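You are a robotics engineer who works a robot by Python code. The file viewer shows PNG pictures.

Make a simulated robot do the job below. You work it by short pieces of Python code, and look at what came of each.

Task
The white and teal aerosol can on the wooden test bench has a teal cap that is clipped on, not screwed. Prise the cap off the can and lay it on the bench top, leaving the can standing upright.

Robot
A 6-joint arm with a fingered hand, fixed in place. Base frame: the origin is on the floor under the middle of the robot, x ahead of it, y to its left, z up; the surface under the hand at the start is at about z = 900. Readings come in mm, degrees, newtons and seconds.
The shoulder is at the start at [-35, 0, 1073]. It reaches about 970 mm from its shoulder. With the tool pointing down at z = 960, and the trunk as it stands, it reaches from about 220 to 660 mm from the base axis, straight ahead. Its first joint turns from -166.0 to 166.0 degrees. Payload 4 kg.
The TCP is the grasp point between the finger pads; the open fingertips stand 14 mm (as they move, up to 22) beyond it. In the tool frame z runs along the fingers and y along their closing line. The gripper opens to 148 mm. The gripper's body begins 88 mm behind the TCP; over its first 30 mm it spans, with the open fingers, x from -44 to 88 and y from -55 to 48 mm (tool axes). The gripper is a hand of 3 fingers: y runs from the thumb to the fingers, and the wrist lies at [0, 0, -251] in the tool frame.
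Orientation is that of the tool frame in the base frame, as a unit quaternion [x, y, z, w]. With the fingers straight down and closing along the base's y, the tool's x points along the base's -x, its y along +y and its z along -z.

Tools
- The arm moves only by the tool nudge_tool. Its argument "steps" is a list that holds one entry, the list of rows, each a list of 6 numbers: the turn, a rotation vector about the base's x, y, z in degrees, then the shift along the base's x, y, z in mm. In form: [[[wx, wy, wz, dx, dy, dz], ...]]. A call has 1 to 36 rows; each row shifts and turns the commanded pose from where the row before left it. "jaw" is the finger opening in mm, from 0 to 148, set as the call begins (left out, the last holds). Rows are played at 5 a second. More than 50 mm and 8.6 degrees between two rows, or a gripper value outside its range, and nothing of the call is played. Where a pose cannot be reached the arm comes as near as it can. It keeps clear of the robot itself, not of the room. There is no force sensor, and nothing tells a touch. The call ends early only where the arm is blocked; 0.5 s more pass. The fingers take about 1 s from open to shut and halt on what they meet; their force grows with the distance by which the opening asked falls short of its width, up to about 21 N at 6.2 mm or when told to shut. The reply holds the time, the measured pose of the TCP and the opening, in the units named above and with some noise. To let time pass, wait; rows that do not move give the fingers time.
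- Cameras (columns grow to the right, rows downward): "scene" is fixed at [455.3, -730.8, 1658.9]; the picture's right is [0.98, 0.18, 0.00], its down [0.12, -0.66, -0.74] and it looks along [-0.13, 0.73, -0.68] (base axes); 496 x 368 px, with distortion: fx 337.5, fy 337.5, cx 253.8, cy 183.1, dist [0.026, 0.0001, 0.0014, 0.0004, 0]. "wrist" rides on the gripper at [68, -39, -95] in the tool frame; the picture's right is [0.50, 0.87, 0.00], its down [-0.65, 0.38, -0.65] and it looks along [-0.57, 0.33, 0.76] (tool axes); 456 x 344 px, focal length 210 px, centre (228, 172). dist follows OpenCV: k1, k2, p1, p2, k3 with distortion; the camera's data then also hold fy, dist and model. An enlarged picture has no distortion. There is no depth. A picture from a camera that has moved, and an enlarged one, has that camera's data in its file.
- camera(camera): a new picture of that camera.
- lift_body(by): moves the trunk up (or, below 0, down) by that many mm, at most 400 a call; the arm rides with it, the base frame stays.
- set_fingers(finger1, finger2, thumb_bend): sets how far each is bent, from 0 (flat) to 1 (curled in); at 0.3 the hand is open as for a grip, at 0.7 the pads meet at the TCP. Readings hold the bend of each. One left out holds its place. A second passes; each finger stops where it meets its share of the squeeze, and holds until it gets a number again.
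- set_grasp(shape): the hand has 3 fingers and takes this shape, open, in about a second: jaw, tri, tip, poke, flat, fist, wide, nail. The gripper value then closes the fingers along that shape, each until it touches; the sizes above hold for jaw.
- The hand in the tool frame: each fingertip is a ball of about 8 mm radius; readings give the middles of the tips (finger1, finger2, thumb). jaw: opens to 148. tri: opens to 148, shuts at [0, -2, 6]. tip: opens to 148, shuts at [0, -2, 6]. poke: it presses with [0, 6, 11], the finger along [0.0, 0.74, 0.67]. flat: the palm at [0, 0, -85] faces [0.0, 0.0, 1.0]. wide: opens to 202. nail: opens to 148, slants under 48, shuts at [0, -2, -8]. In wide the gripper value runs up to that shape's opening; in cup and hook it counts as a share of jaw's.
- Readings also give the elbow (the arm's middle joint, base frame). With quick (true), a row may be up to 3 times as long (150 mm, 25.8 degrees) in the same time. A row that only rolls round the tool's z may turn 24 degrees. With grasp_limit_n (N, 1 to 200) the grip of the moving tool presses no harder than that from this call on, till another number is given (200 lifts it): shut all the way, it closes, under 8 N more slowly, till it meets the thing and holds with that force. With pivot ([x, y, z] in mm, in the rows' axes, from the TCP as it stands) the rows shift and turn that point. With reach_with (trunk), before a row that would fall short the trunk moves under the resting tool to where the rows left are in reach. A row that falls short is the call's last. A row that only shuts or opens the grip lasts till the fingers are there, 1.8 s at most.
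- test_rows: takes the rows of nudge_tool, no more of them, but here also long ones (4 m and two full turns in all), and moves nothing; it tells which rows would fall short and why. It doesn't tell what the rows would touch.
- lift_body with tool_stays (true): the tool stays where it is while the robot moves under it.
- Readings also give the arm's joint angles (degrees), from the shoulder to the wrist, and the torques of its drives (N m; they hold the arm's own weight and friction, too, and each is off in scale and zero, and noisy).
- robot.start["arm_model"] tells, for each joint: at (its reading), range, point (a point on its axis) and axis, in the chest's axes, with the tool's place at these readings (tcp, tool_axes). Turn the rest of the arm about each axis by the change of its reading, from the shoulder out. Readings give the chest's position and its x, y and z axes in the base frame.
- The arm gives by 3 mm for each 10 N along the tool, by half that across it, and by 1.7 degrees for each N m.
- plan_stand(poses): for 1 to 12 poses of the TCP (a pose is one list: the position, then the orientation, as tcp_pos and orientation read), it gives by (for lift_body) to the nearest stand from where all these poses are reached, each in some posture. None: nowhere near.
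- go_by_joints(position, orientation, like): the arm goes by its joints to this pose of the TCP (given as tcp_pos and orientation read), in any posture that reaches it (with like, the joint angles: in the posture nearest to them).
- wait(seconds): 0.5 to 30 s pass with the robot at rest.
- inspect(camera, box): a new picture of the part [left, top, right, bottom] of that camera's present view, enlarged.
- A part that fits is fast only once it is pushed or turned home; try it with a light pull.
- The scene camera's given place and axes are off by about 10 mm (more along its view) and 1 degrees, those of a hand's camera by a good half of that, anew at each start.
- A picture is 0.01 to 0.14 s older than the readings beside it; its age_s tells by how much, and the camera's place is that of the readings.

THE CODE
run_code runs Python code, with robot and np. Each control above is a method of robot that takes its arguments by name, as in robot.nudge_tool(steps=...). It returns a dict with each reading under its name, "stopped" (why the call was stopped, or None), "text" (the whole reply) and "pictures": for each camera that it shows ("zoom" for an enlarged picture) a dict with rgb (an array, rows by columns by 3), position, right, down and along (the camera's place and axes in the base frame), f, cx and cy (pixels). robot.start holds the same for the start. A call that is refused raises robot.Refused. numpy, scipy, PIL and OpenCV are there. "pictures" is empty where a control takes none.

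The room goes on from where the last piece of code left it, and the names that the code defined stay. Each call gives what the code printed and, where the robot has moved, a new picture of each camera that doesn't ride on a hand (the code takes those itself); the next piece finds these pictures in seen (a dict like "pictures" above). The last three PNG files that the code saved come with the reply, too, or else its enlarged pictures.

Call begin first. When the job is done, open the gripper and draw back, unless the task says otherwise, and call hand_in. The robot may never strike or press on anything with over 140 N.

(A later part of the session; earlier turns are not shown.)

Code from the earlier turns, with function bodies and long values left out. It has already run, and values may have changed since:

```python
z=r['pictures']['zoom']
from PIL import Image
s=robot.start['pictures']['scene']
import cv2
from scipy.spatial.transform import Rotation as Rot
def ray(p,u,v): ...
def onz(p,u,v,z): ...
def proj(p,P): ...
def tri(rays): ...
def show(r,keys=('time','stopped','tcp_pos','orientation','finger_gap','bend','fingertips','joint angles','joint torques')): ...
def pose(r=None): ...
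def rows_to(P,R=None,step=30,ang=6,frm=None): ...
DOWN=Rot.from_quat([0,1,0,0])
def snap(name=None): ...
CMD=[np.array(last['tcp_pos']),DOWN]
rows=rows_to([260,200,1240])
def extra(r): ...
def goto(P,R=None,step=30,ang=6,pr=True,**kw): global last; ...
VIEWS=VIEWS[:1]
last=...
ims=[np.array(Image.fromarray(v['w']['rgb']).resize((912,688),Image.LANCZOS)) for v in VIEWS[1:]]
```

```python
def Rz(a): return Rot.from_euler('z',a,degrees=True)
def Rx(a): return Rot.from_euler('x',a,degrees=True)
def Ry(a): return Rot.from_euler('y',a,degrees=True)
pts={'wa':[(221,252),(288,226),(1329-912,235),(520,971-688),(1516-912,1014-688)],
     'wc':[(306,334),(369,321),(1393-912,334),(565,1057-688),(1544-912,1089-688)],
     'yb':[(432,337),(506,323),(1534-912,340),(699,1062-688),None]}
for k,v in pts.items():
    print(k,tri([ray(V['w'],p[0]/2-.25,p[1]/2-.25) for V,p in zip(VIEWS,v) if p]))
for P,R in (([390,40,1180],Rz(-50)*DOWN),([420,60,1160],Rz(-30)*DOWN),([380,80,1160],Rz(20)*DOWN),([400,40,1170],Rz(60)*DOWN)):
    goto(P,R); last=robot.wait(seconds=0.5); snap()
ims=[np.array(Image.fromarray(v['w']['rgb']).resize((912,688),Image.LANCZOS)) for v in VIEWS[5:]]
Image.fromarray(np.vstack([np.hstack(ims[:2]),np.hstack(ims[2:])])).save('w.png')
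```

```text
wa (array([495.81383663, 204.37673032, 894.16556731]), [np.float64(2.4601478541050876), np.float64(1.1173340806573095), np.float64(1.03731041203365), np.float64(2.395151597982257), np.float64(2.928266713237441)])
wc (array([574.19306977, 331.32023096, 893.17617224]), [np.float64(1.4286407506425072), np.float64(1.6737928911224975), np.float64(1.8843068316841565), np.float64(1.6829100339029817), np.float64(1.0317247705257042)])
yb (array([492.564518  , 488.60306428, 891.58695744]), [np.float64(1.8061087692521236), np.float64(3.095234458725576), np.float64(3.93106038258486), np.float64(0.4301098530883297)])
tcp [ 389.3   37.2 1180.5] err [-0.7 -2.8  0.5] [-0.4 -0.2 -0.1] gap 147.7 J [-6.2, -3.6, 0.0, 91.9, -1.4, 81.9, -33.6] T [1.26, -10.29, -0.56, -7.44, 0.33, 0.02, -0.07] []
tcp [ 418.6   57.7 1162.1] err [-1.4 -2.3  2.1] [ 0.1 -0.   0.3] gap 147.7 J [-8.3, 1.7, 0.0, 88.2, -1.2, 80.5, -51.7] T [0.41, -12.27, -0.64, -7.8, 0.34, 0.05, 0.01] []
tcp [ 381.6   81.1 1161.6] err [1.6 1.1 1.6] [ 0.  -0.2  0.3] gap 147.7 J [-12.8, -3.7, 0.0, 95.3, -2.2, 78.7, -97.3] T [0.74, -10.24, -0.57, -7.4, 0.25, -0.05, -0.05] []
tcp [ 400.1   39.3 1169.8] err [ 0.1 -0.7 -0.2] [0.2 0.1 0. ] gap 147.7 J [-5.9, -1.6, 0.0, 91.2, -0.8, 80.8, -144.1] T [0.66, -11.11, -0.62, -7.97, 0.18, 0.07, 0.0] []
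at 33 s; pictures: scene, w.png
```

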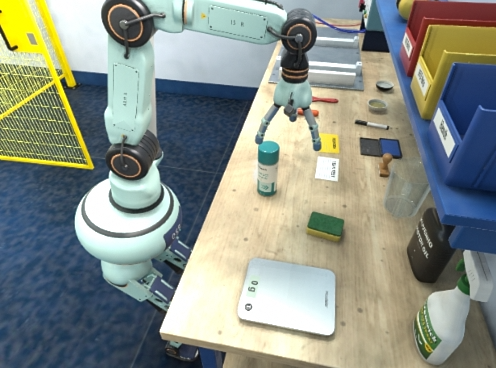

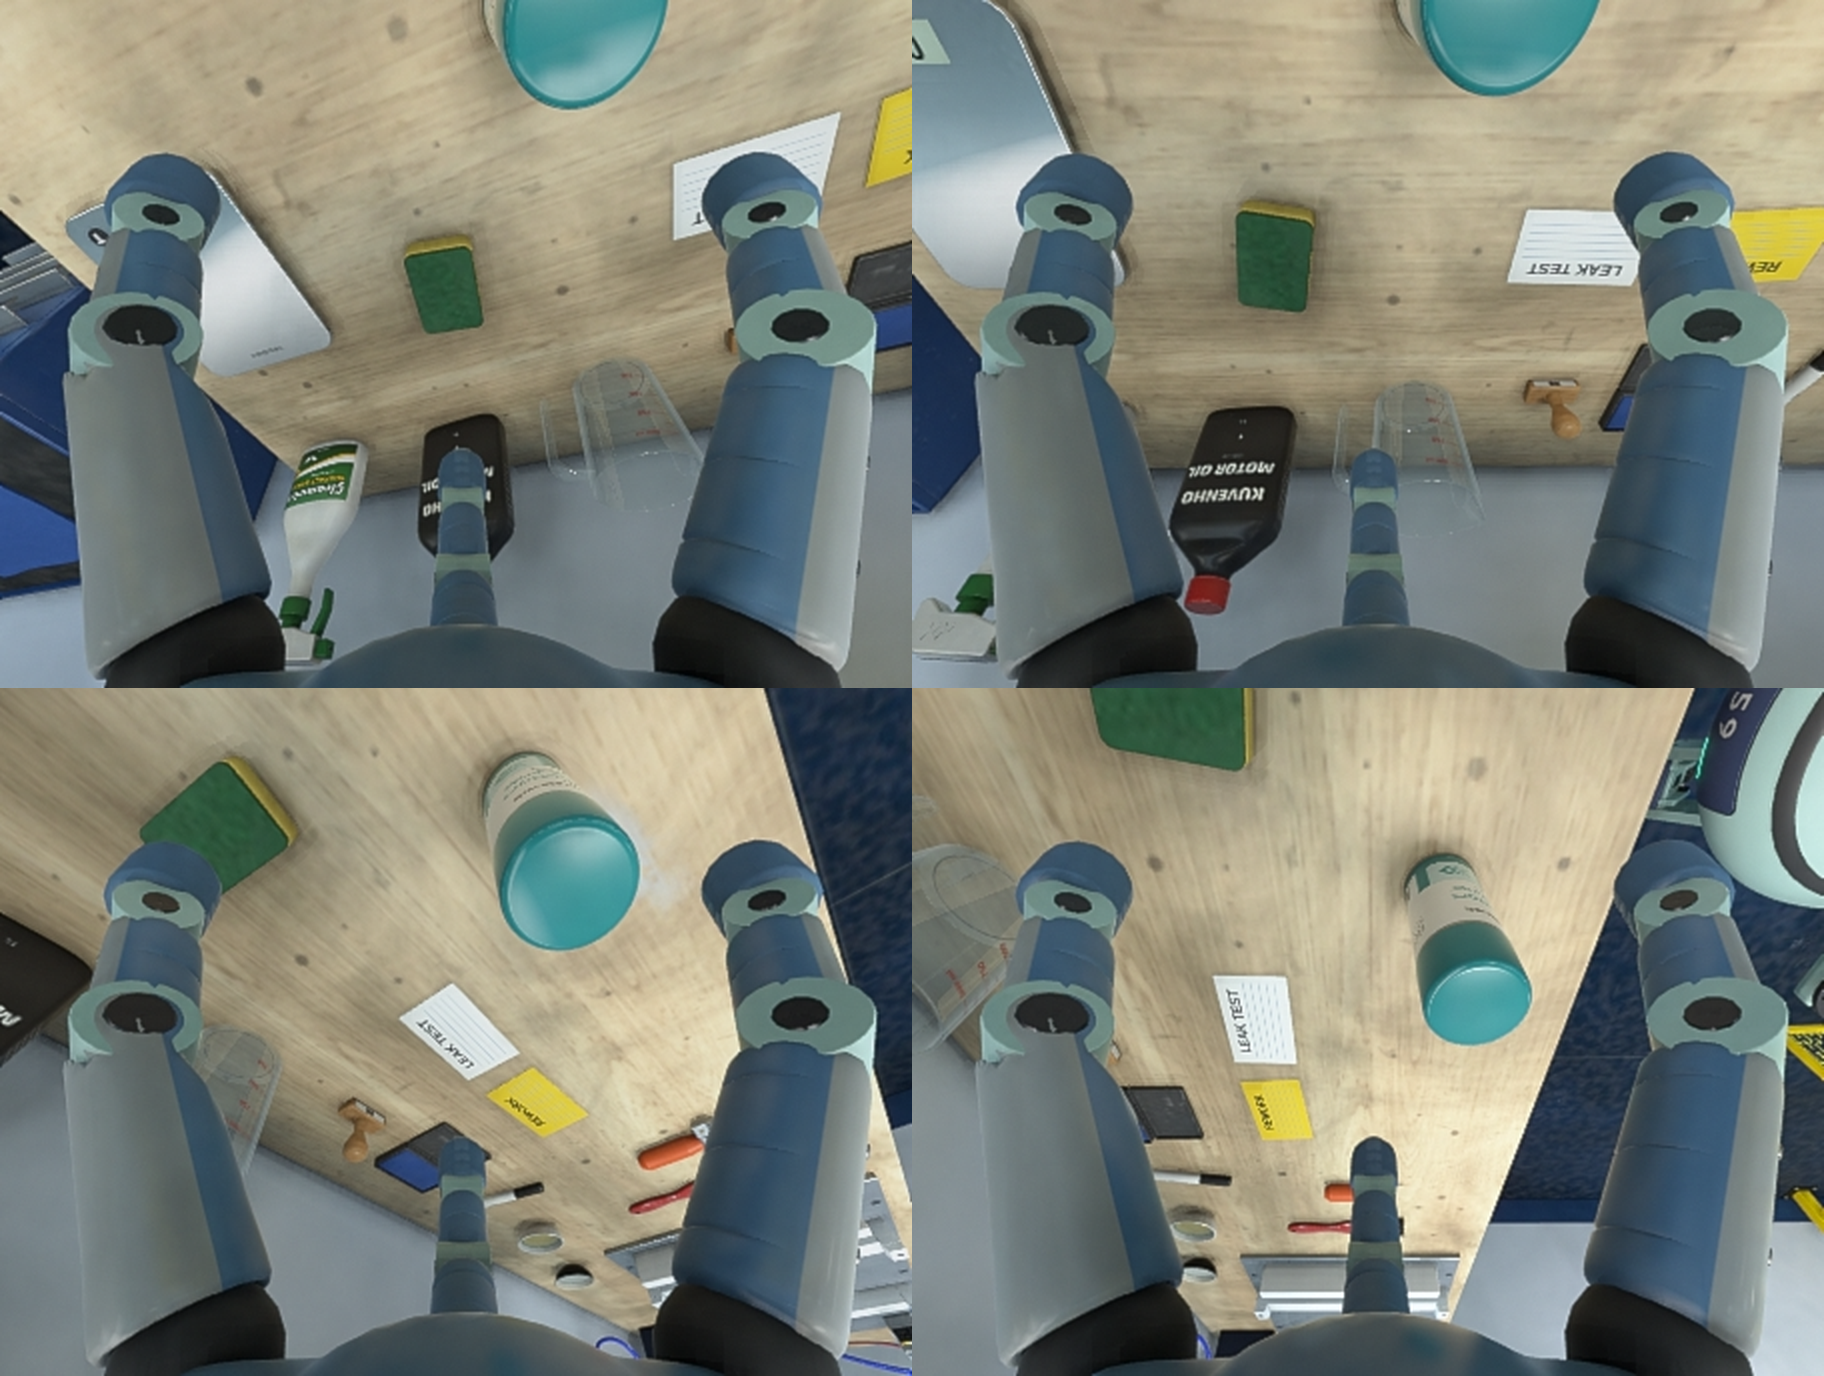

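```python
from scipy.optimize import least_squares
OBS=[dict(wa=(221,252),wb=(323,296),wc=(306,334),wd=(208,297),ya=(344,308),yb=(432,337),yc=(415,373),yd=(330,344),K1=(510,212)),
dict(wa=(288,226),wb=(393,278),wc=(369,321),wd=(267,276),ya=(416,290),yb=(506,323),yc=(481,364),yd=(394,332),K1=(615,181)),
dict(wa=(417,235),wb=(516,290),wc=(481,334),wd=(385,285),ya=(536,302),yb=(622,340),yc=(589,377),yd=(505,342),K2=(280,257)),
dict(wa=(520,283),wb=(606,329),wc=(565,369),wd=(483,327),ya=(623,341),yb=(699,374),yc=(660,408),yd=(586,378),K2=(387,302)),
dict(wa=(604,326),wb=(676,366),wc=(632,401),wd=(561,364),ya=(690,376),yd=(651,409),K3=(574,93),K4=(725,31)),
dict(wa=(673,163),wb=(840,112),wd=(674,240),K2=(562,290),K5=(254,86),K3=(397,28),ya=(883,97),yd=(866,187)),
dict(wa=(614,209),wd=(595,283),wc=(722,286),K2=(481,300)),
dict(wa=(452,295),wb=(520,366),wc=(470,392),wd=(399,329),ya=(530,379),yb=(588,426),yc=(546,448),yd=(487,408),K2=(301,71)),
dict(wa=(374,289),wb=(384,375),wc=(323,373),wd=(301,288),ya=(386,392),yb=(400,450),yc=(349,451),yd=(328,393),K2=(243,175),K3=(564,80),K4=(652,175))]
SOBS=dict(wa=(947,540),wb=(953,470),wc=(1017,473),wd=(1014,544),ya=(956,457),yb=(956,400),yc=(1017,402),yd=(1018,458),K2=(1033,618),K3=(768,628),K4=(702,570),K5=(737,717))
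names=sorted({k for o in OBS for k in o})
def corr(p,c):
    M=np.c_[p['right'],p['down'],p['along']]
    M2=M@Rot.from_rotvec(c[3:],degrees=True).as_matrix()
    q=dict(p); q['position']=np.array(p['position'])+M@c[:3]; q['right'],q['down'],q['along']=M2.T
    return q
x0=[0]*12+[895]
for n in names:
    for V,o in zip(VIEWS,OBS):
        if n in o: x0+=list(onz(V['w'],o[n][0]/2,o[n][1]/2,895)[:2]); break
def res(x):
    P={n:np.r_[x[13+2*i:15+2*i],x[12]] for i,n in enumerate(names)}
    out=[]
    for V,o in zip(VIEWS,OBS):
        c=corr(V['w'],x[:6])
        for n,uv in o.items(): out+=list((proj(c,P[n])[0]-np.array(uv)/2)/0.5)
    c=corr(s,x[6:12])
    for n,uv in SOBS.items(): out+=list((proj(c,P[n])[0]-np.array(uv)/3)/0.4)
    out+=list(x[:3]/4)+list(x[3:6]/0.5)+list(x[6:9]/10)+list(x[9:12]/1)
    return np.array(out)
sol=least_squares(res,x0,loss='soft_l1')
print(np.round(sol.x[:13],2), np.sqrt(np.mean(sol.fun**2)))
print(np.round(np.sqrt(np.diag(np.linalg.inv(sol.jac.T@sol.jac)))[:13],2))
WC,SC,ZT=sol.x[:6],sol.x[6:12],sol.x[12]
print({n:np.round(sol.x[13+2*i:15+2*i]) for i,n in enumerate(names)})
```

```text
[-4.6000e-01 -4.0000e+00 -5.1500e+00  2.0000e-02 -4.1000e-01  3.6000e-01
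  3.4000e-01 -6.6800e+00  3.1540e+01  1.1800e+00 -5.0000e-01 -6.4000e-01
  8.9509e+02] 14.77806010938423
[1.05 4.63 5.34 0.15 0.13 0.09 6.01 7.01 6.64 0.3  0.31 0.25 7.08]
{'K1': array([280., 473.]), 'K2': array([587.,  81.]), 'K3': array([321.,  14.]), 'K4': array([234.,  85.]), 'K5': array([ 314., -107.]), 'wa': array([491., 198.]), 'wb': array([495., 325.]), 'wc': array([571., 325.]), 'wd': array([566., 196.]), 'ya': array([497., 355.]), 'yb': array([490., 482.]), 'yc': array([565., 490.]), 'yd': array([571., 360.])}
at 33 s; pictures: none, as the robot has not moved
```

```python
x=sol.x
P={n:np.r_[x[13+2*i:15+2*i],x[12]] for i,n in enumerate(names)}
for j,(V,o) in enumerate(zip(VIEWS,OBS)):
    c=corr(V['w'],x[:6])
    print(j,{n:tuple(np.round(proj(c,P[n])[0]-np.array(uv)/2,1).tolist()) for n,uv in o.items()})
c=corr(s,x[6:12])
print({n:tuple(np.round(proj(c,P[n])[0]-np.array(uv)/3,1).tolist()) for n,uv in SOBS.items()})
```

```text
0 {'wa': (-0.0, -0.5), 'wb': (-0.4, 0.2), 'wc': (-0.3, 0.6), 'wd': (0.3, -1.0), 'ya': (-0.2, -0.5), 'yb': (-0.7, 1.0), 'yc': (-0.9, 0.3), 'yd': (-0.5, 0.3), 'K1': (-0.5, 0.3)}
1 {'wa': (0.4, -0.2), 'wb': (0.7, -0.1), 'wc': (0.6, 0.3), 'wd': (1.3, 0.2), 'ya': (0.1, -0.1), 'yb': (0.2, 1.4), 'yc': (0.4, 0.2), 'yd': (0.4, 0.0), 'K1': (0.4, -0.2)}
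2 {'wa': (0.2, -0.7), 'wb': (0.2, -1.2), 'wc': (0.0, -0.8), 'wd': (0.4, 0.5), 'ya': (0.3, -1.0), 'yb': (0.1, -1.6), 'yc': (-0.8, -0.4), 'yd': (-0.4, 0.6), 'K2': (-0.3, -0.5)}
3 {'wa': (0.7, 0.2), 'wb': (0.2, 0.7), 'wc': (0.4, 0.4), 'wd': (-0.1, 1.0), 'ya': (0.3, 0.1), 'yb': (0.4, -0.2), 'yc': (0.2, 0.2), 'yd': (0.1, 0.6), 'K2': (0.2, 0.4)}
4 {'wa': (-0.6, -0.2), 'wb': (-0.2, -0.0), 'wc': (0.2, -0.4), 'wd': (-0.2, 0.4), 'ya': (0.1, -0.3), 'yd': (-0.4, -0.3), 'K3': (0.6, 0.2), 'K4': (0.2, 0.1)}
5 {'wa': (0.5, 0.5), 'wb': (0.1, -0.1), 'wd': (-0.3, -0.4), 'K2': (-0.0, 0.0), 'K5': (0.0, -0.1), 'K3': (-0.2, 0.3), 'ya': (0.0, 1.6), 'yd': (0.3, -0.8)}
6 {'wa': (-0.4, 0.0), 'wd': (-1.2, -1.1), 'wc': (-1.6, -1.2), 'K2': (-0.9, -0.5)}
7 {'wa': (-0.1, 0.3), 'wb': (-0.6, -0.5), 'wc': (-0.3, 0.4), 'wd': (-0.1, 0.7), 'ya': (0.6, 0.2), 'yb': (-0.2, 0.1), 'yc': (-0.7, 1.0), 'yd': (-0.5, -0.6), 'K2': (0.2, 101.0)}
8 {'wa': (-0.6, -0.4), 'wb': (-0.0, -0.4), 'wc': (0.1, 0.7), 'wd': (-0.2, -0.8), 'ya': (-0.5, -0.7), 'yb': (0.2, -0.7), 'yc': (1.1, 0.6), 'yd': (0.4, 0.1), 'K2': (-0.2, 0.0), 'K3': (0.2, -0.1), 'K4': (-0.0, -0.1)}
{'wa': (-0.5, -2.0), 'wb': (0.5, -0.4), 'wc': (0.2, 1.1), 'wd': (-0.4, 0.1), 'ya': (0.6, -0.7), 'yb': (0.1, -0.0), 'yc': (-1.2, 0.1), 'yd': (-0.0, 0.6), 'K2': (0.0, -0.1), 'K3': (0.0, -0.1), 'K4': (0.0, 0.3), 'K5': (0.1, 0.1)}
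at 33 s; pictures: none, as the robot has not moved
```

```python
del OBS[7]['K2']
sol=least_squares(res,sol.x,loss='soft_l1')
print(np.round(sol.x[:13],2), np.sqrt(np.mean(sol.fun**2)))
WC,SC,ZT=sol.x[:6],sol.x[6:12],sol.x[12]
def tips(r=None):
    r=r or last
    p,q=pose(r); return p+q.apply(np.array(r['fingertips']))
def zoom(box,cam='scene'):
    return robot.inspect(camera=cam,box=[float(b) for b in box])['pictures']['zoom']
def circ(c,r,n=48,ax=(0,0,1)):
    ax=np.array(ax,float); ax/=np.linalg.norm(ax)
    u=np.cross(ax,[0,1,0.01]); u/=np.linalg.norm(u); v=np.cross(ax,u)
    t=np.linspace(0,2*np.pi,n+1)[:,None]
    return np.array(c)+r*(np.cos(t)*u+np.sin(t)*v)
def overlay(p,c,curves=(),balls=(),k=2):
    im=np.array(Image.fromarray(p['rgb']).resize((p['rgb'].shape[1]*k,p['rgb'].shape[0]*k),Image.LANCZOS))
    q=corr(p,c)
    for C in curves:
        uv=proj(q,C)*k
        cv2.polylines(im,[np.round(uv*16).astype(np.int32)],False,(255,0,0),1,cv2.LINE_AA,4)
    for B in balls:
        uv=proj(q,B)[0]*k; rr=8*q['f']*k/((B-q['position'])@q['along'])
        cv2.circle(im,tuple(np.round(uv*16).astype(int).tolist()),int(rr*16),(255,0,0),1,cv2.LINE_AA,4)
    return im
rays=[ray(corr(z,SC),242,98),ray(corr(VIEWS[3]['w'],WC),585/2,(850-688)/2),ray(corr(VIEWS[7]['w'],WC),570/2,(885-688)/2),ray(corr(VIEWS[8]['w'],WC),(1477-912)/2,(1004-688)/2)]
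T,e=tri(rays); print(T,e)
curves=[circ(T,28.5),circ([T[0],T[1],ZT],28.5),circ(T-[0,0,50],28.5)]
zc=zoom([225,110,345,200])
a=overlay(zc,SC,curves,tips()); Image.fromarray(a).save('a.png')
ims=[overlay(VIEWS[i]['w'],WC,curves,tips(VIEWS[i]['r'])) for i in (0,3,7,8)]
Image.fromarray(np.vstack([np.hstack(ims[:2]),np.hstack(ims[2:])])).save('w.png')
```

```text
[-5.0000e-01 -4.1600e+00 -5.1400e+00  1.0000e-02 -4.1000e-01  3.7000e-01
  3.1000e-01 -7.2300e+00  3.1230e+01  1.1500e+00 -5.0000e-01 -6.5000e-01
  8.9504e+02] 1.155652442998122
[ 337.83375591  103.86356883 1069.46284236] [np.float64(2.562942218568327), np.float64(2.0784892721427526), np.float64(1.9187111131398673), np.float64(1.5930709676650758)]
at 33 s; pictures: a.png, w.png
```

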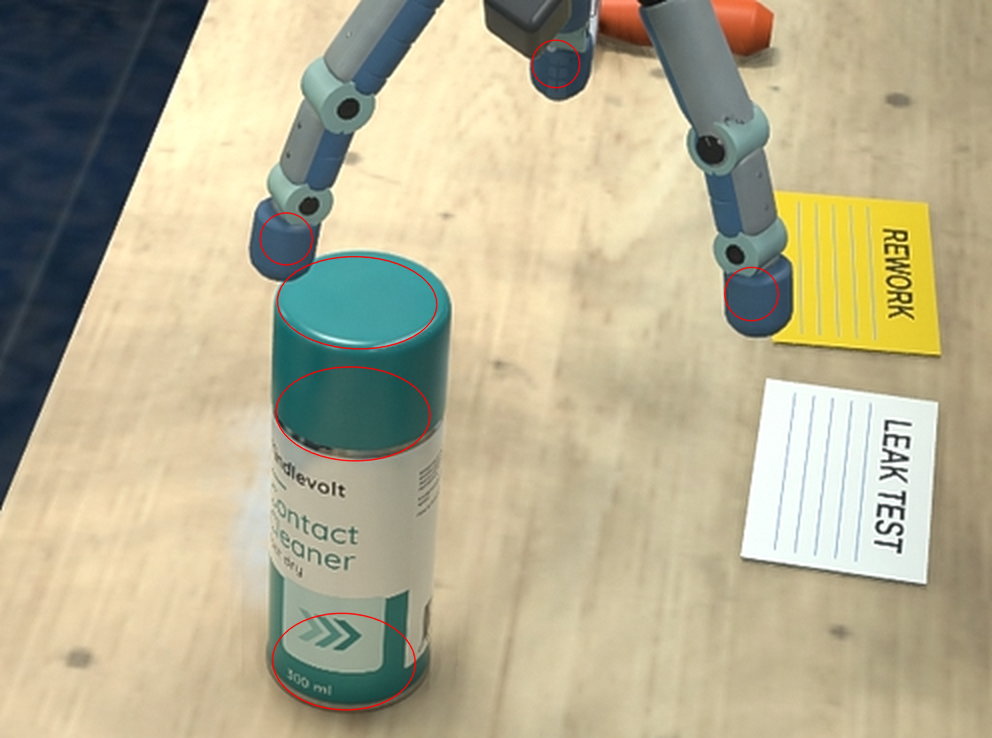

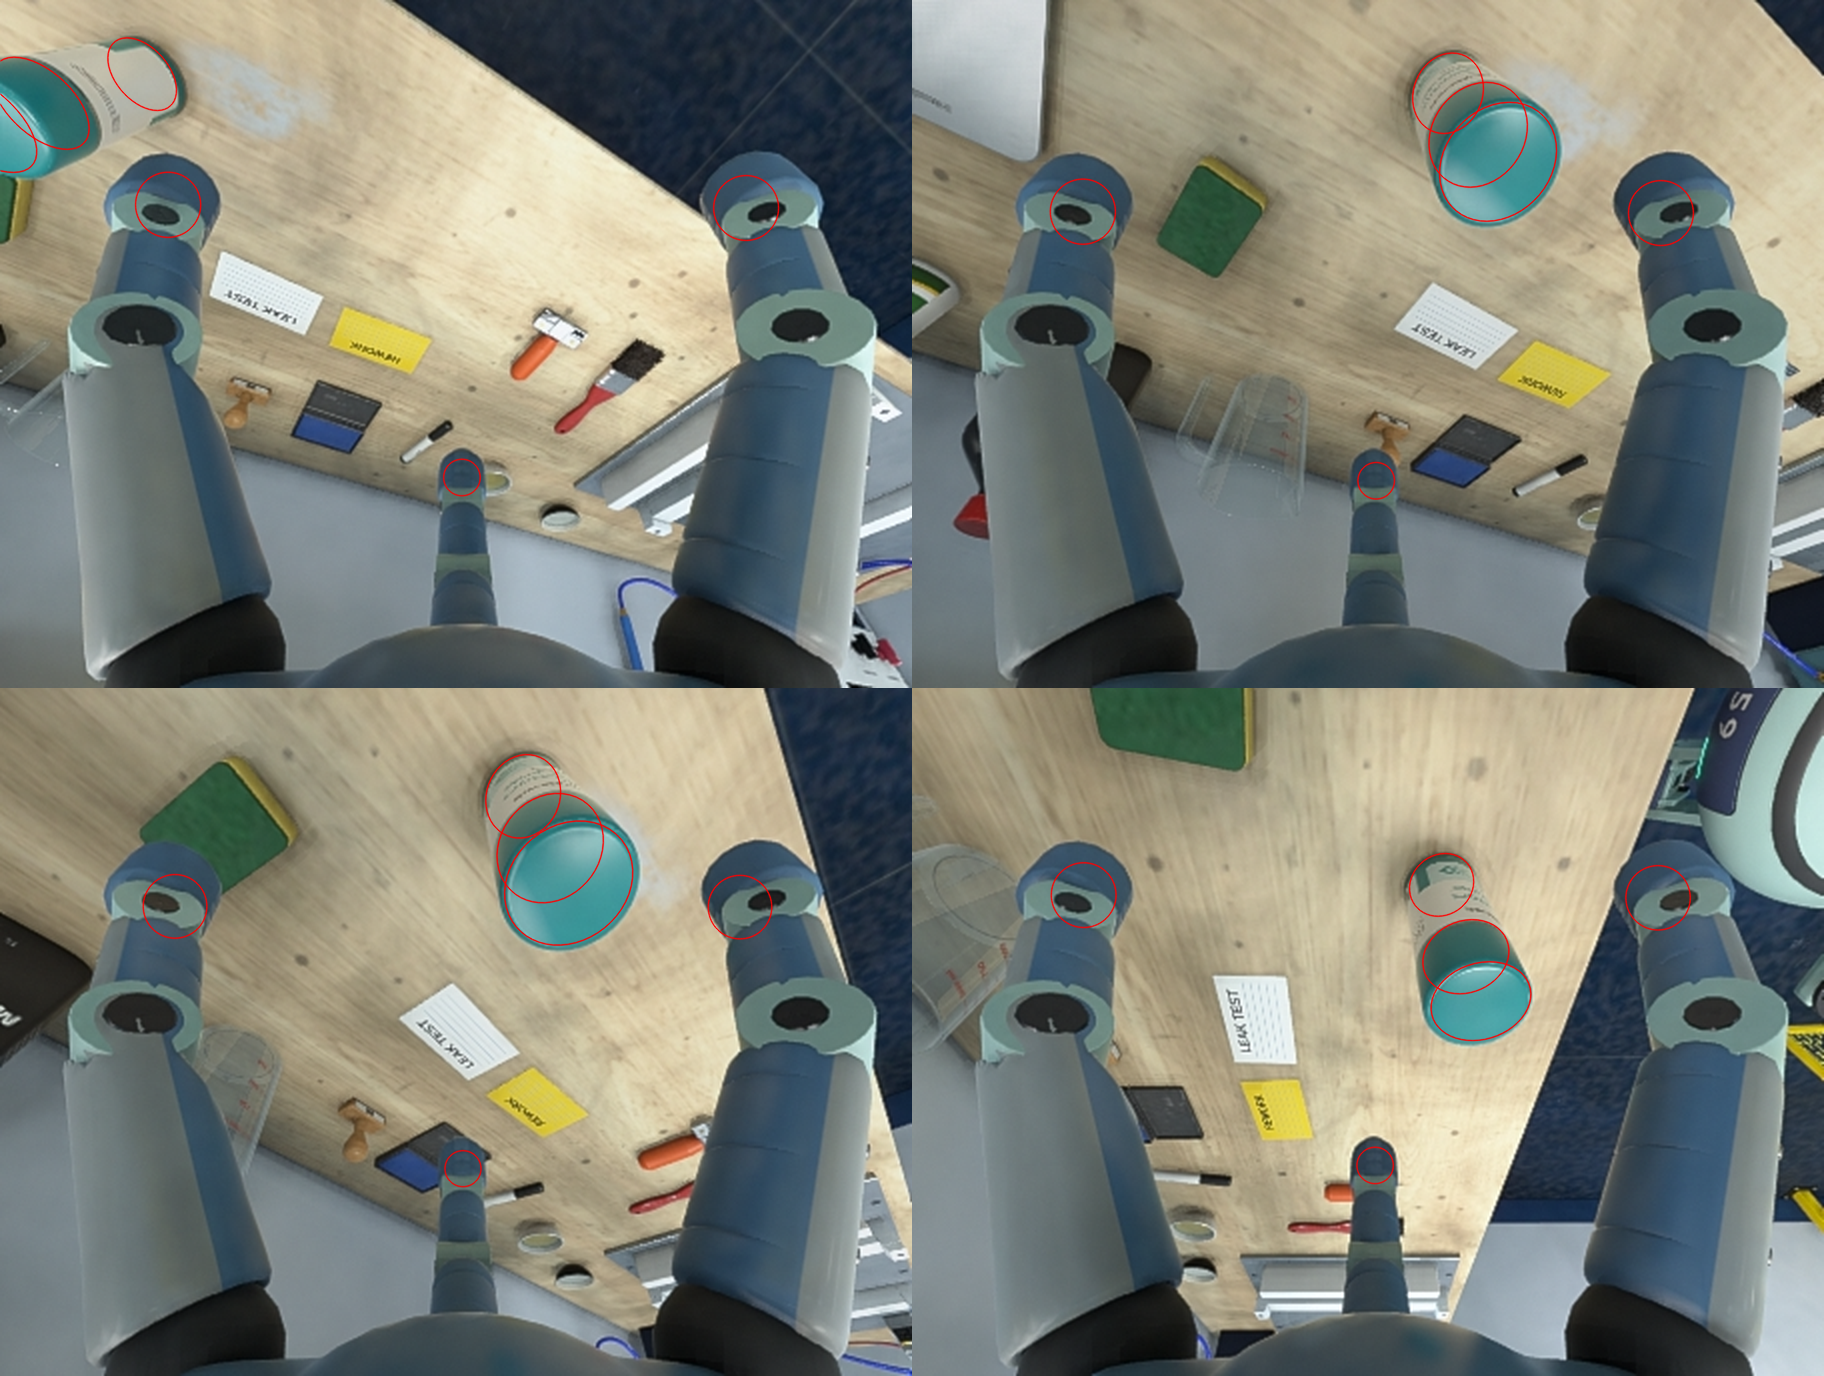

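```python
goto([370,105,1150],DOWN)
goto([339.5,105,1110],DOWN); last=robot.wait(seconds=0.5); show(last)
def cancurves(x,y,zt=1068,zj=1020,zb=None,r=32.3):
    zb=ZT if zb is None else zb
    return [circ([x,y,zt],r-2),circ([x,y,zj],r),circ([x,y,zb],r)]
def look(curves=(),box=(215,110,325,200),name='a.png'):
    zc=zoom(box); wv=robot.camera(camera='wrist')['pictures']['wrist']
    a=overlay(zc,SC,curves,()); b=overlay(wv,WC,curves,())
    H=max(a.shape[0],b.shape[0])
    pad=lambda m:np.pad(m,((0,H-m.shape[0]),(0,0),(0,0)))
    Image.fromarray(np.hstack([pad(a),pad(b)])).save(name)
    return zc,wv
zc,wv=look(cancurves(339.5,105))
```

```text
tcp [ 370.5  104.2 1150.8] err [ 0.5 -0.8  0.8] [ 0.2 -0.2 -0.3] gap 147.7 J [-16.7, -4.0, 0.0, 97.7, -2.7, 76.8, -72.6] T [0.19, -10.3, -0.73, -7.33, 0.32, 0.01, -0.05] []
tcp [ 340.   103.7 1110.6] err [ 0.5 -1.3  0.6] [ 0.2 -0.2 -0.2] gap 147.7 J [-17.9, -7.4, 0.0, 108.4, -3.0, 69.5, -71.2] T [0.99, -8.85, -0.57, -7.64, 0.32, 0.14, -0.05] []
time: 37.0 | stopped: None | tcp_pos: [340.0, 103.8, 1110.8] | orientation: [0.001, 1.0, 0.002, 0.001] | finger_gap: 147.7 | bend: [0.3, 0.3, 0.3] | fingertips: [[70.0, 40.6, 5.7], [-70.2, 40.7, 6.3], [0.6, -83.5, 5.3]] | joint angles: [-17.8, -7.3, 0.0, 108.3, -3.0, 69.6, -71.2] | joint torques: [0.47, -8.89, -0.76, -7.7, 0.23, 0.09, -0.02]
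at 37 s; pictures: scene, a.png
```

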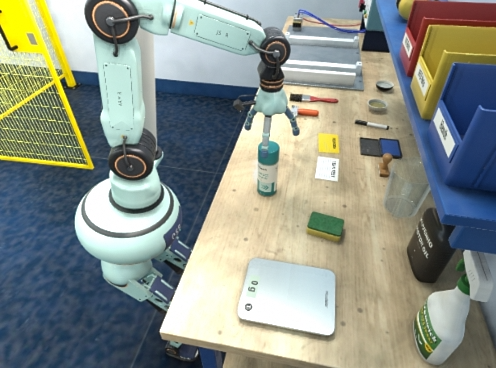

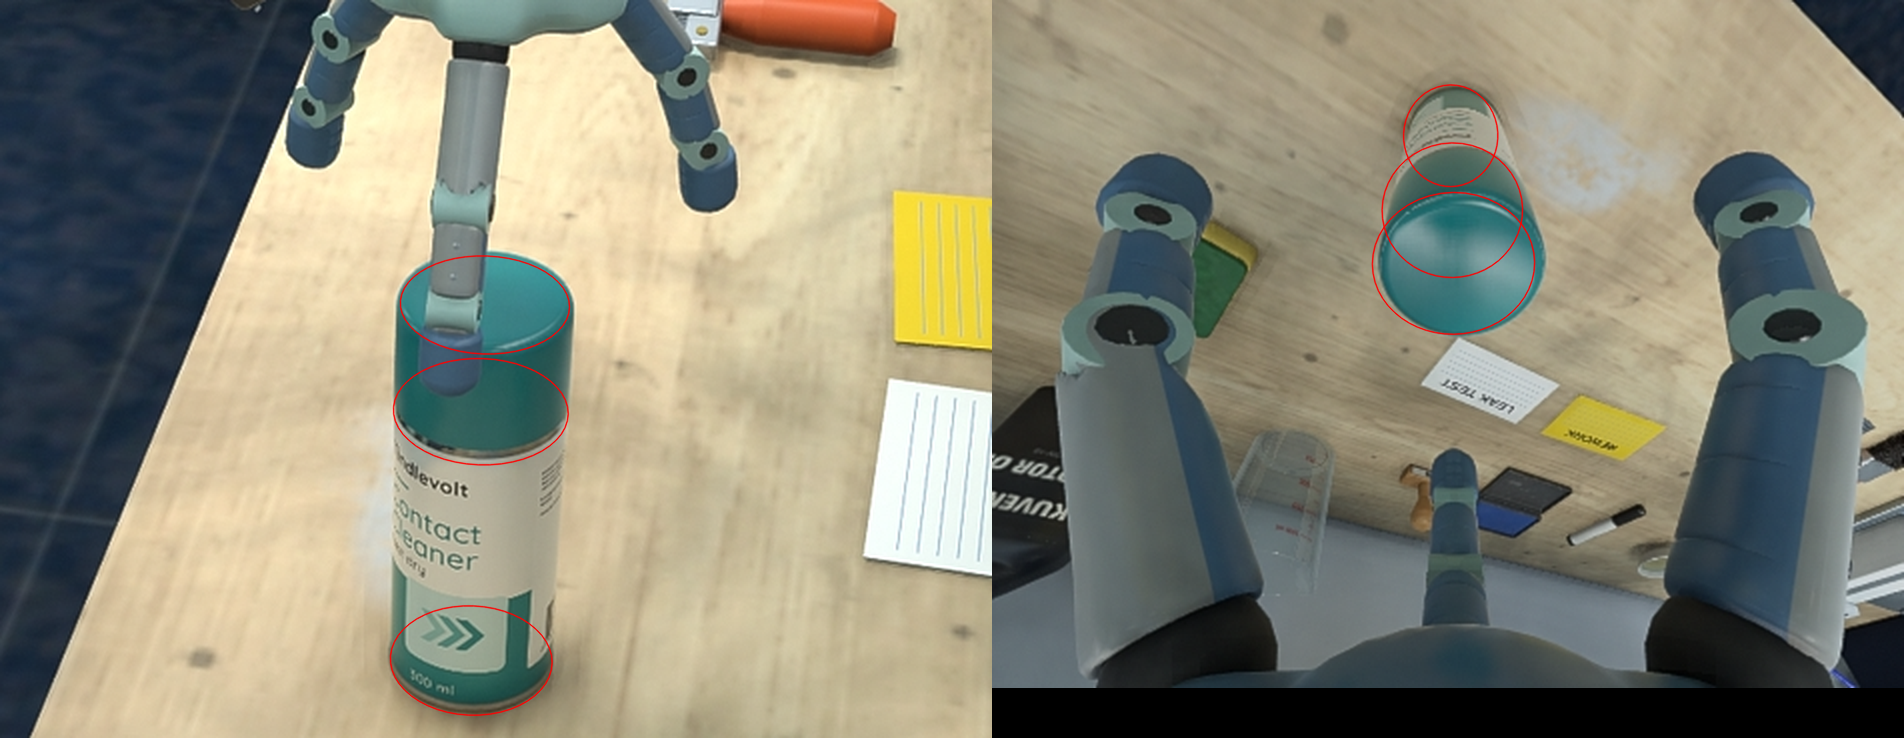

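```python
goto([339.5,107,1046],DOWN,step=15,jaw=110); last=robot.wait(seconds=0.5); show(last)
T0=np.mean([robot.wait(seconds=0.5)['joint torques'] for i in range(4)],0); print(T0)
Z=[[0,0,0,0,0,0]]
last=robot.nudge_tool(steps=[Z*3],jaw=80); show(last)
last=robot.nudge_tool(steps=[Z*5],jaw=0,grasp_limit_n=4); show(last); print(extra(last))
last=robot.wait(seconds=1); show(last)
print(tips())
zc,wv=look(cancurves(339.5,107))
```

```text
tcp [ 340.7  105.6 1048.6] err [ 1.2 -1.4  2.6] [ 0.2 -0.1 -0.1] gap 104.0 J [-17.6, -3.9, 0.0, 115.2, -3.2, 59.3, -70.9] T [0.55, -10.24, -0.68, -6.89, 0.23, 0.05, -0.01] []
time: 38.9 | stopped: None | tcp_pos: [340.4, 105.6, 1048.9] | orientation: [0.001, 1.0, 0.002, 0.001] | finger_gap: 108.7 | bend: [0.4, 0.4, 0.41] | fingertips: [[53.7, 30.7, 5.8], [-55.0, 32.1, 5.8], [-0.4, -63.1, 5.4]] | joint angles: [-17.6, -3.9, 0.0, 115.3, -3.2, 59.3, -70.9] | joint torques: [0.45, -10.14, -0.51, -7.14, 0.24, 0.06, -0.03]
[ 0.47   -9.8275 -0.575  -7.125   0.2375  0.0625 -0.0275]
time: 42.5 | stopped: None | tcp_pos: [340.5, 105.6, 1048.9] | orientation: [0.001, 1.0, 0.002, 0.001] | finger_gap: 79.6 | bend: [0.48, 0.48, 0.49] | fingertips: [[41.2, 23.6, 5.3], [-41.2, 23.4, 6.5], [-0.1, -48.0, 5.8]] | joint angles: [-17.6, -3.9, 0.0, 115.2, -3.2, 59.3, -70.9] | joint torques: [0.43, -9.84, -0.66, -7.11, 0.25, 0.05, -0.02]
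time: 44.4 | stopped: None | tcp_pos: [340.3, 105.6, 1048.4] | orientation: [0.001, 1.0, 0.002, 0.001] | finger_gap: 62.0 | bend: [0.52, 0.54, 0.53] | fingertips: [[35.0, 20.1, 6.1], [-31.9, 18.9, 5.4], [0.8, -38.0, 6.0]] | joint angles: [-17.6, -3.9, 0.0, 115.3, -3.2, 59.2, -70.9] | joint torques: [0.64, -9.91, -0.53, -7.44, 0.3, 0.06, -0.05]
[]
time: 45.4 | stopped: None | tcp_pos: [340.3, 105.6, 1048.4] | orientation: [0.001, 1.0, 0.002, 0.001] | finger_gap: 62.0 | bend: [0.52, 0.54, 0.53] | fingertips: [[35.0, 20.1, 6.1], [-31.9, 18.9, 5.4], [0.8, -38.0, 6.0]] | joint angles: [-17.6, -3.9, 0.0, 115.3, -3.2, 59.2, -70.9] | joint torques: [0.45, -10.03, -0.48, -7.3, 0.24, 0.0, -0.02]
[[ 305.35248369  125.79432623 1042.31064114]
 [ 372.24841811  124.45747286 1043.13936336]
 [ 339.43617958   67.62597104 1042.24638812]]
at 45 s; pictures: scene, a.png
```

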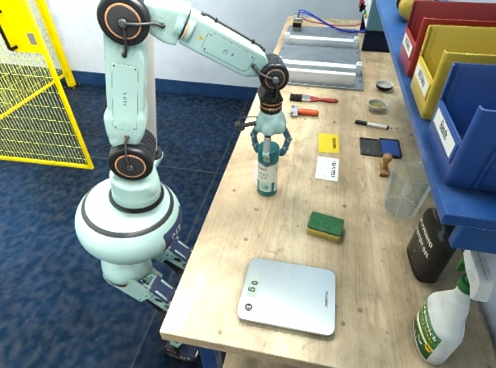

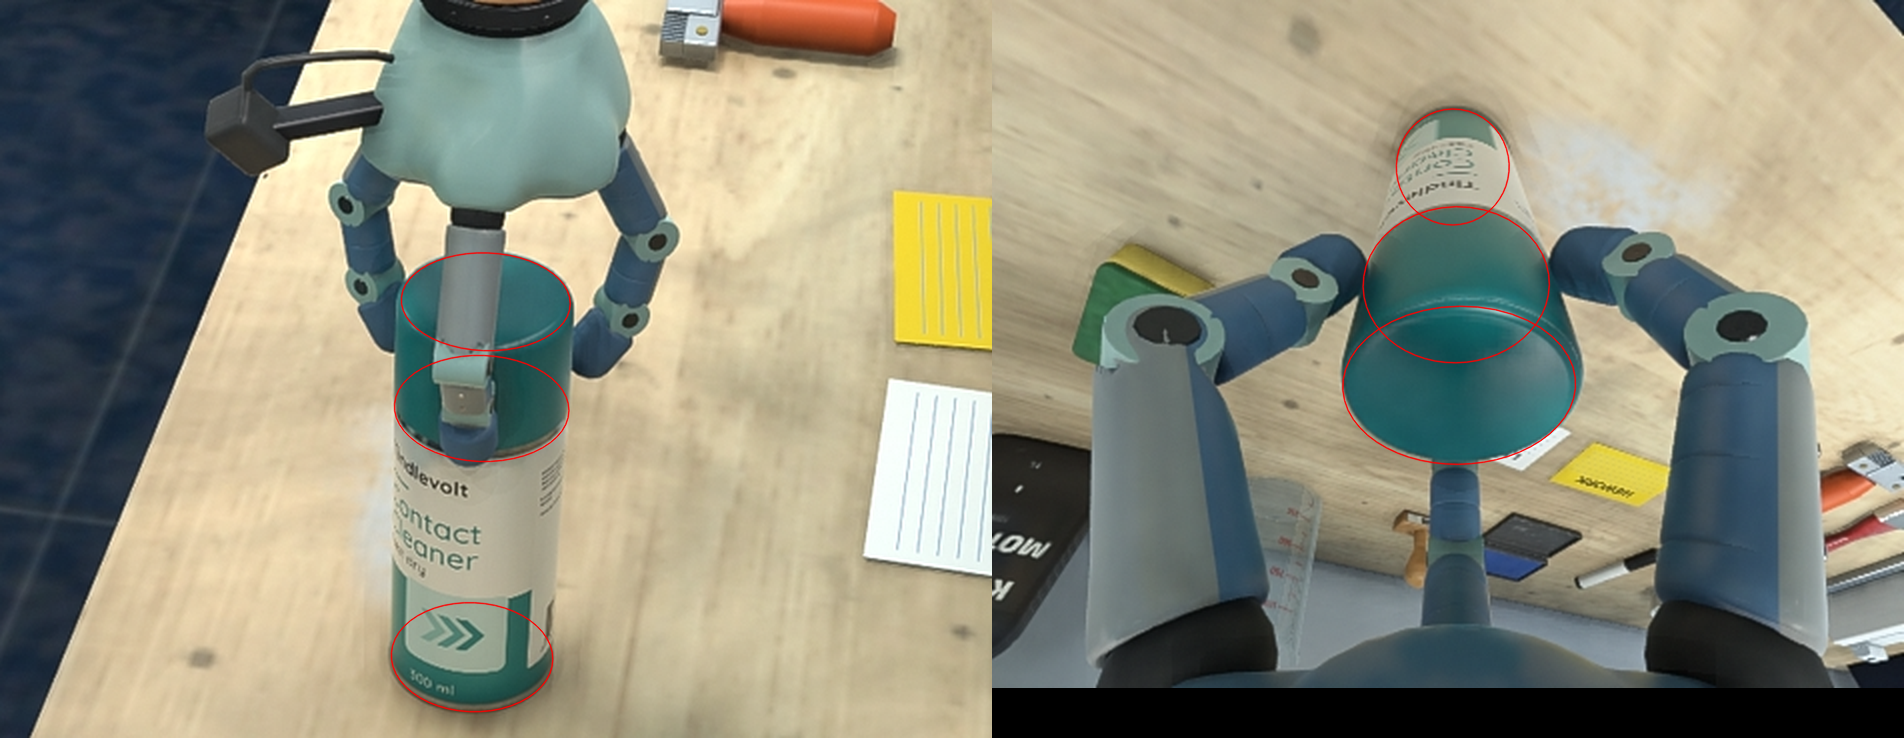

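```python
last=robot.nudge_tool(steps=[Z*5],jaw=0,grasp_limit_n=200); show(last); print(extra(last))
def avgT(n=4):
    global last
    L=[robot.wait(seconds=0.5) for i in range(n)]; last=L[-1]
    return np.round(np.mean([l['joint torques'] for l in L],0),2), np.round(np.mean([l['tcp_pos'] for l in L],0),1)
print(avgT())
zc0,wv0=look(cancurves(339.5,107),name='a0.png')
goto([339.5,107,1056],DOWN,step=2); print(avgT()); show(last)
zc,wv=look(cancurves(339.5,107))
```

```text
time: 46.4 | stopped: None | tcp_pos: [340.4, 105.5, 1048.1] | orientation: [0.001, 1.0, 0.002, 0.001] | finger_gap: 59.8 | bend: [0.53, 0.55, 0.54] | fingertips: [[33.8, 19.2, 5.3], [-30.8, 17.9, 5.2], [-0.7, -37.6, 6.0]] | joint angles: [-17.6, -3.9, 0.0, 115.3, -3.3, 59.2, -70.8] | joint torques: [0.58, -10.24, -0.57, -7.39, 0.28, 0.04, -0.01]
[]
(array([  0.47, -10.32,  -0.59,  -7.47,   0.3 ,   0.08,  -0.02]), array([ 340.4,  105.5, 1048.1]))
tcp [ 341.   105.7 1058.5] err [ 1.5 -1.3  2.5] [ 0.2 -0.2 -0.1] gap 59.8 J [-17.7, -4.5, 0.0, 114.3, -3.2, 60.8, -70.9] T [0.42, -10.83, -0.55, -8.16, 0.26, 0.11, -0.03] []
(array([  0.45, -10.79,  -0.63,  -8.1 ,   0.25,   0.08,  -0.02]), array([ 341. ,  105.7, 1058.4]))
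time: 51.9 | stopped: None | tcp_pos: [341.0, 105.7, 1058.4] | orientation: [0.001, 1.0, 0.002, 0.001] | finger_gap: 59.1 | bend: [0.53, 0.56, 0.54] | fingertips: [[35.8, 20.0, 6.1], [-28.9, 17.7, 6.0], [-0.7, -37.6, 6.0]] | joint angles: [-17.7, -4.5, 0.0, 114.3, -3.2, 60.8, -70.9] | joint torques: [0.32, -10.8, -0.62, -8.08, 0.26, 0.08, -0.02]
at 52 s; pictures: scene, a0.png, a.png
```

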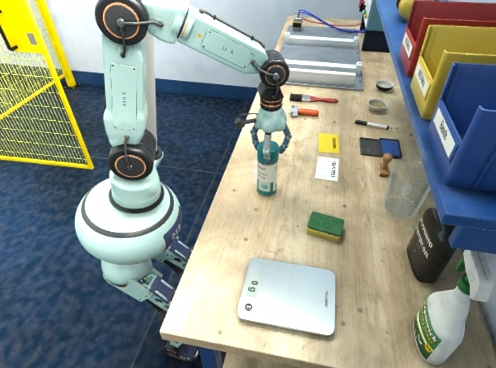

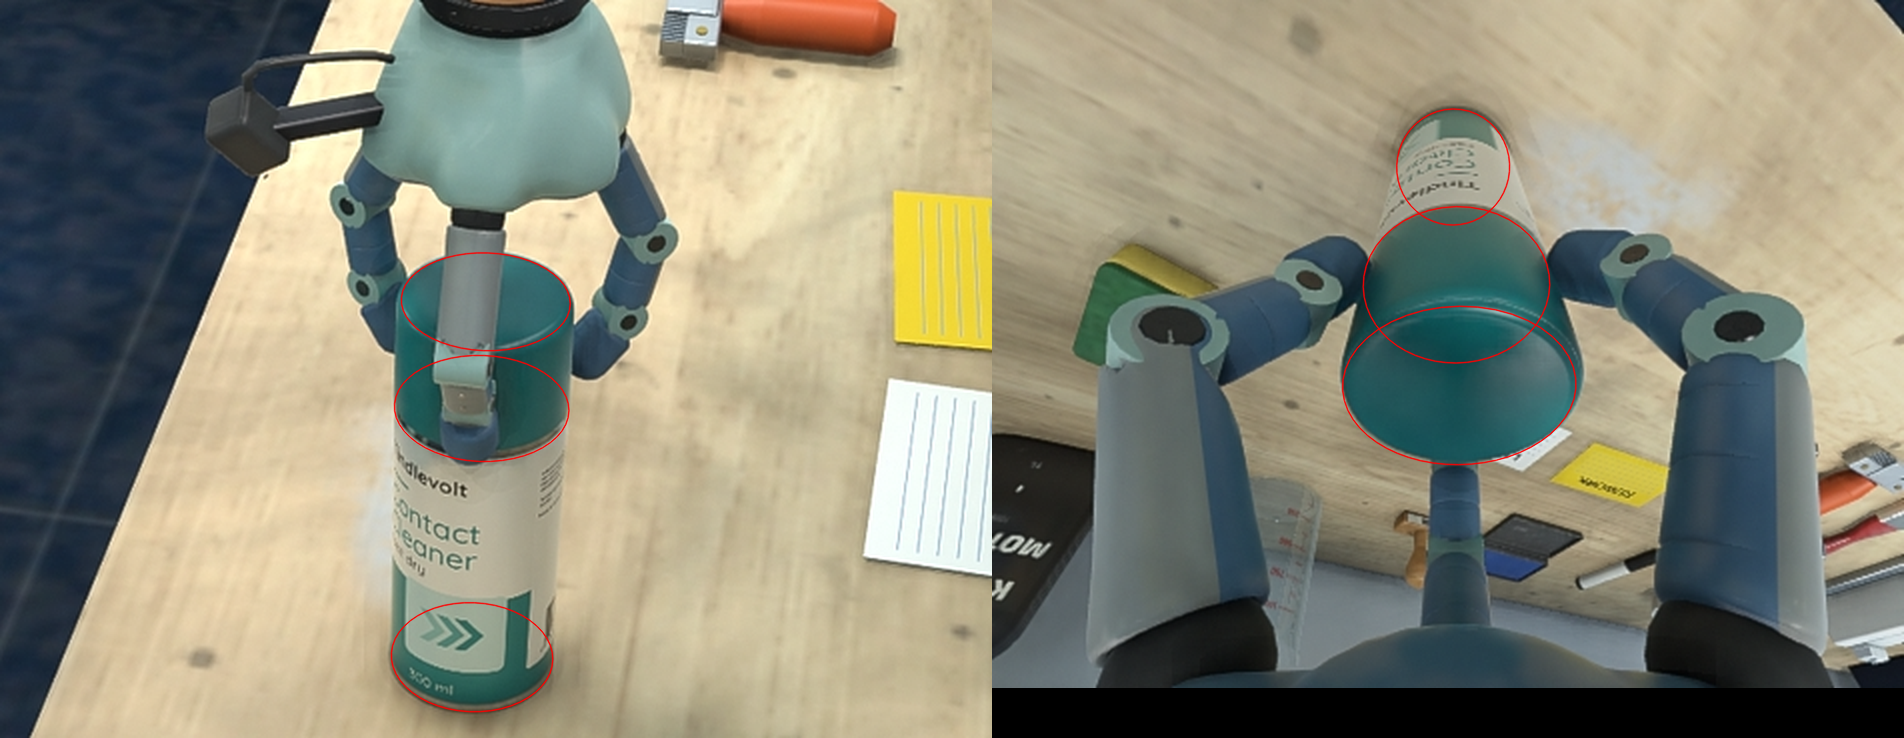

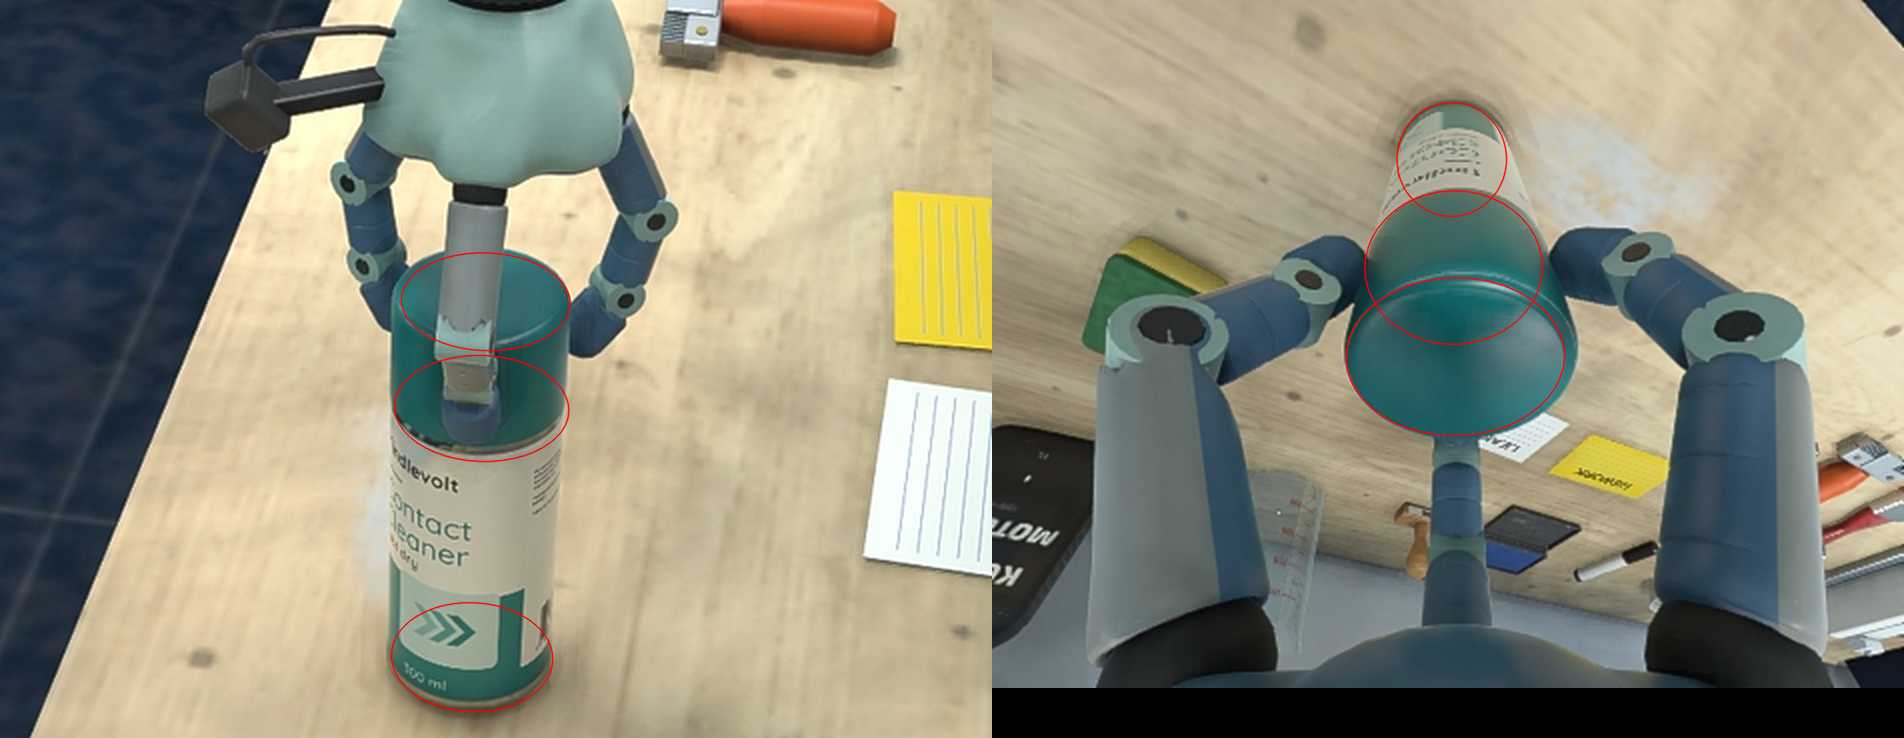

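```python
print(avgT()); show(last)
zc2=zoom((215,110,325,200))
def crop(p,b,k=4): return np.array(Image.fromarray(p['rgb']).crop(b).resize(((b[2]-b[0])*k,(b[3]-b[1])*k),Image.LANCZOS))
b=(160,100,330,368)
Image.fromarray(np.hstack([crop(zc0,b),crop(zc,b),crop(zc2,b)])).save('a.png')
```

```text
(array([  0.48, -10.86,  -0.62,  -8.1 ,   0.24,   0.07,  -0.04]), array([ 341. ,  105.7, 1058.4]))
time: 54.0 | stopped: None | tcp_pos: [341.0, 105.7, 1058.4] | orientation: [0.001, 1.0, 0.002, 0.001] | finger_gap: 58.9 | bend: [0.53, 0.56, 0.54] | fingertips: [[33.8, 20.8, 5.9], [-30.3, 17.4, 5.2], [0.1, -37.9, 6.1]] | joint angles: [-17.7, -4.5, 0.0, 114.3, -3.2, 60.8, -70.9] | joint torques: [0.49, -10.93, -0.72, -8.16, 0.25, 0.07, -0.03]
at 54 s; pictures: scene
```

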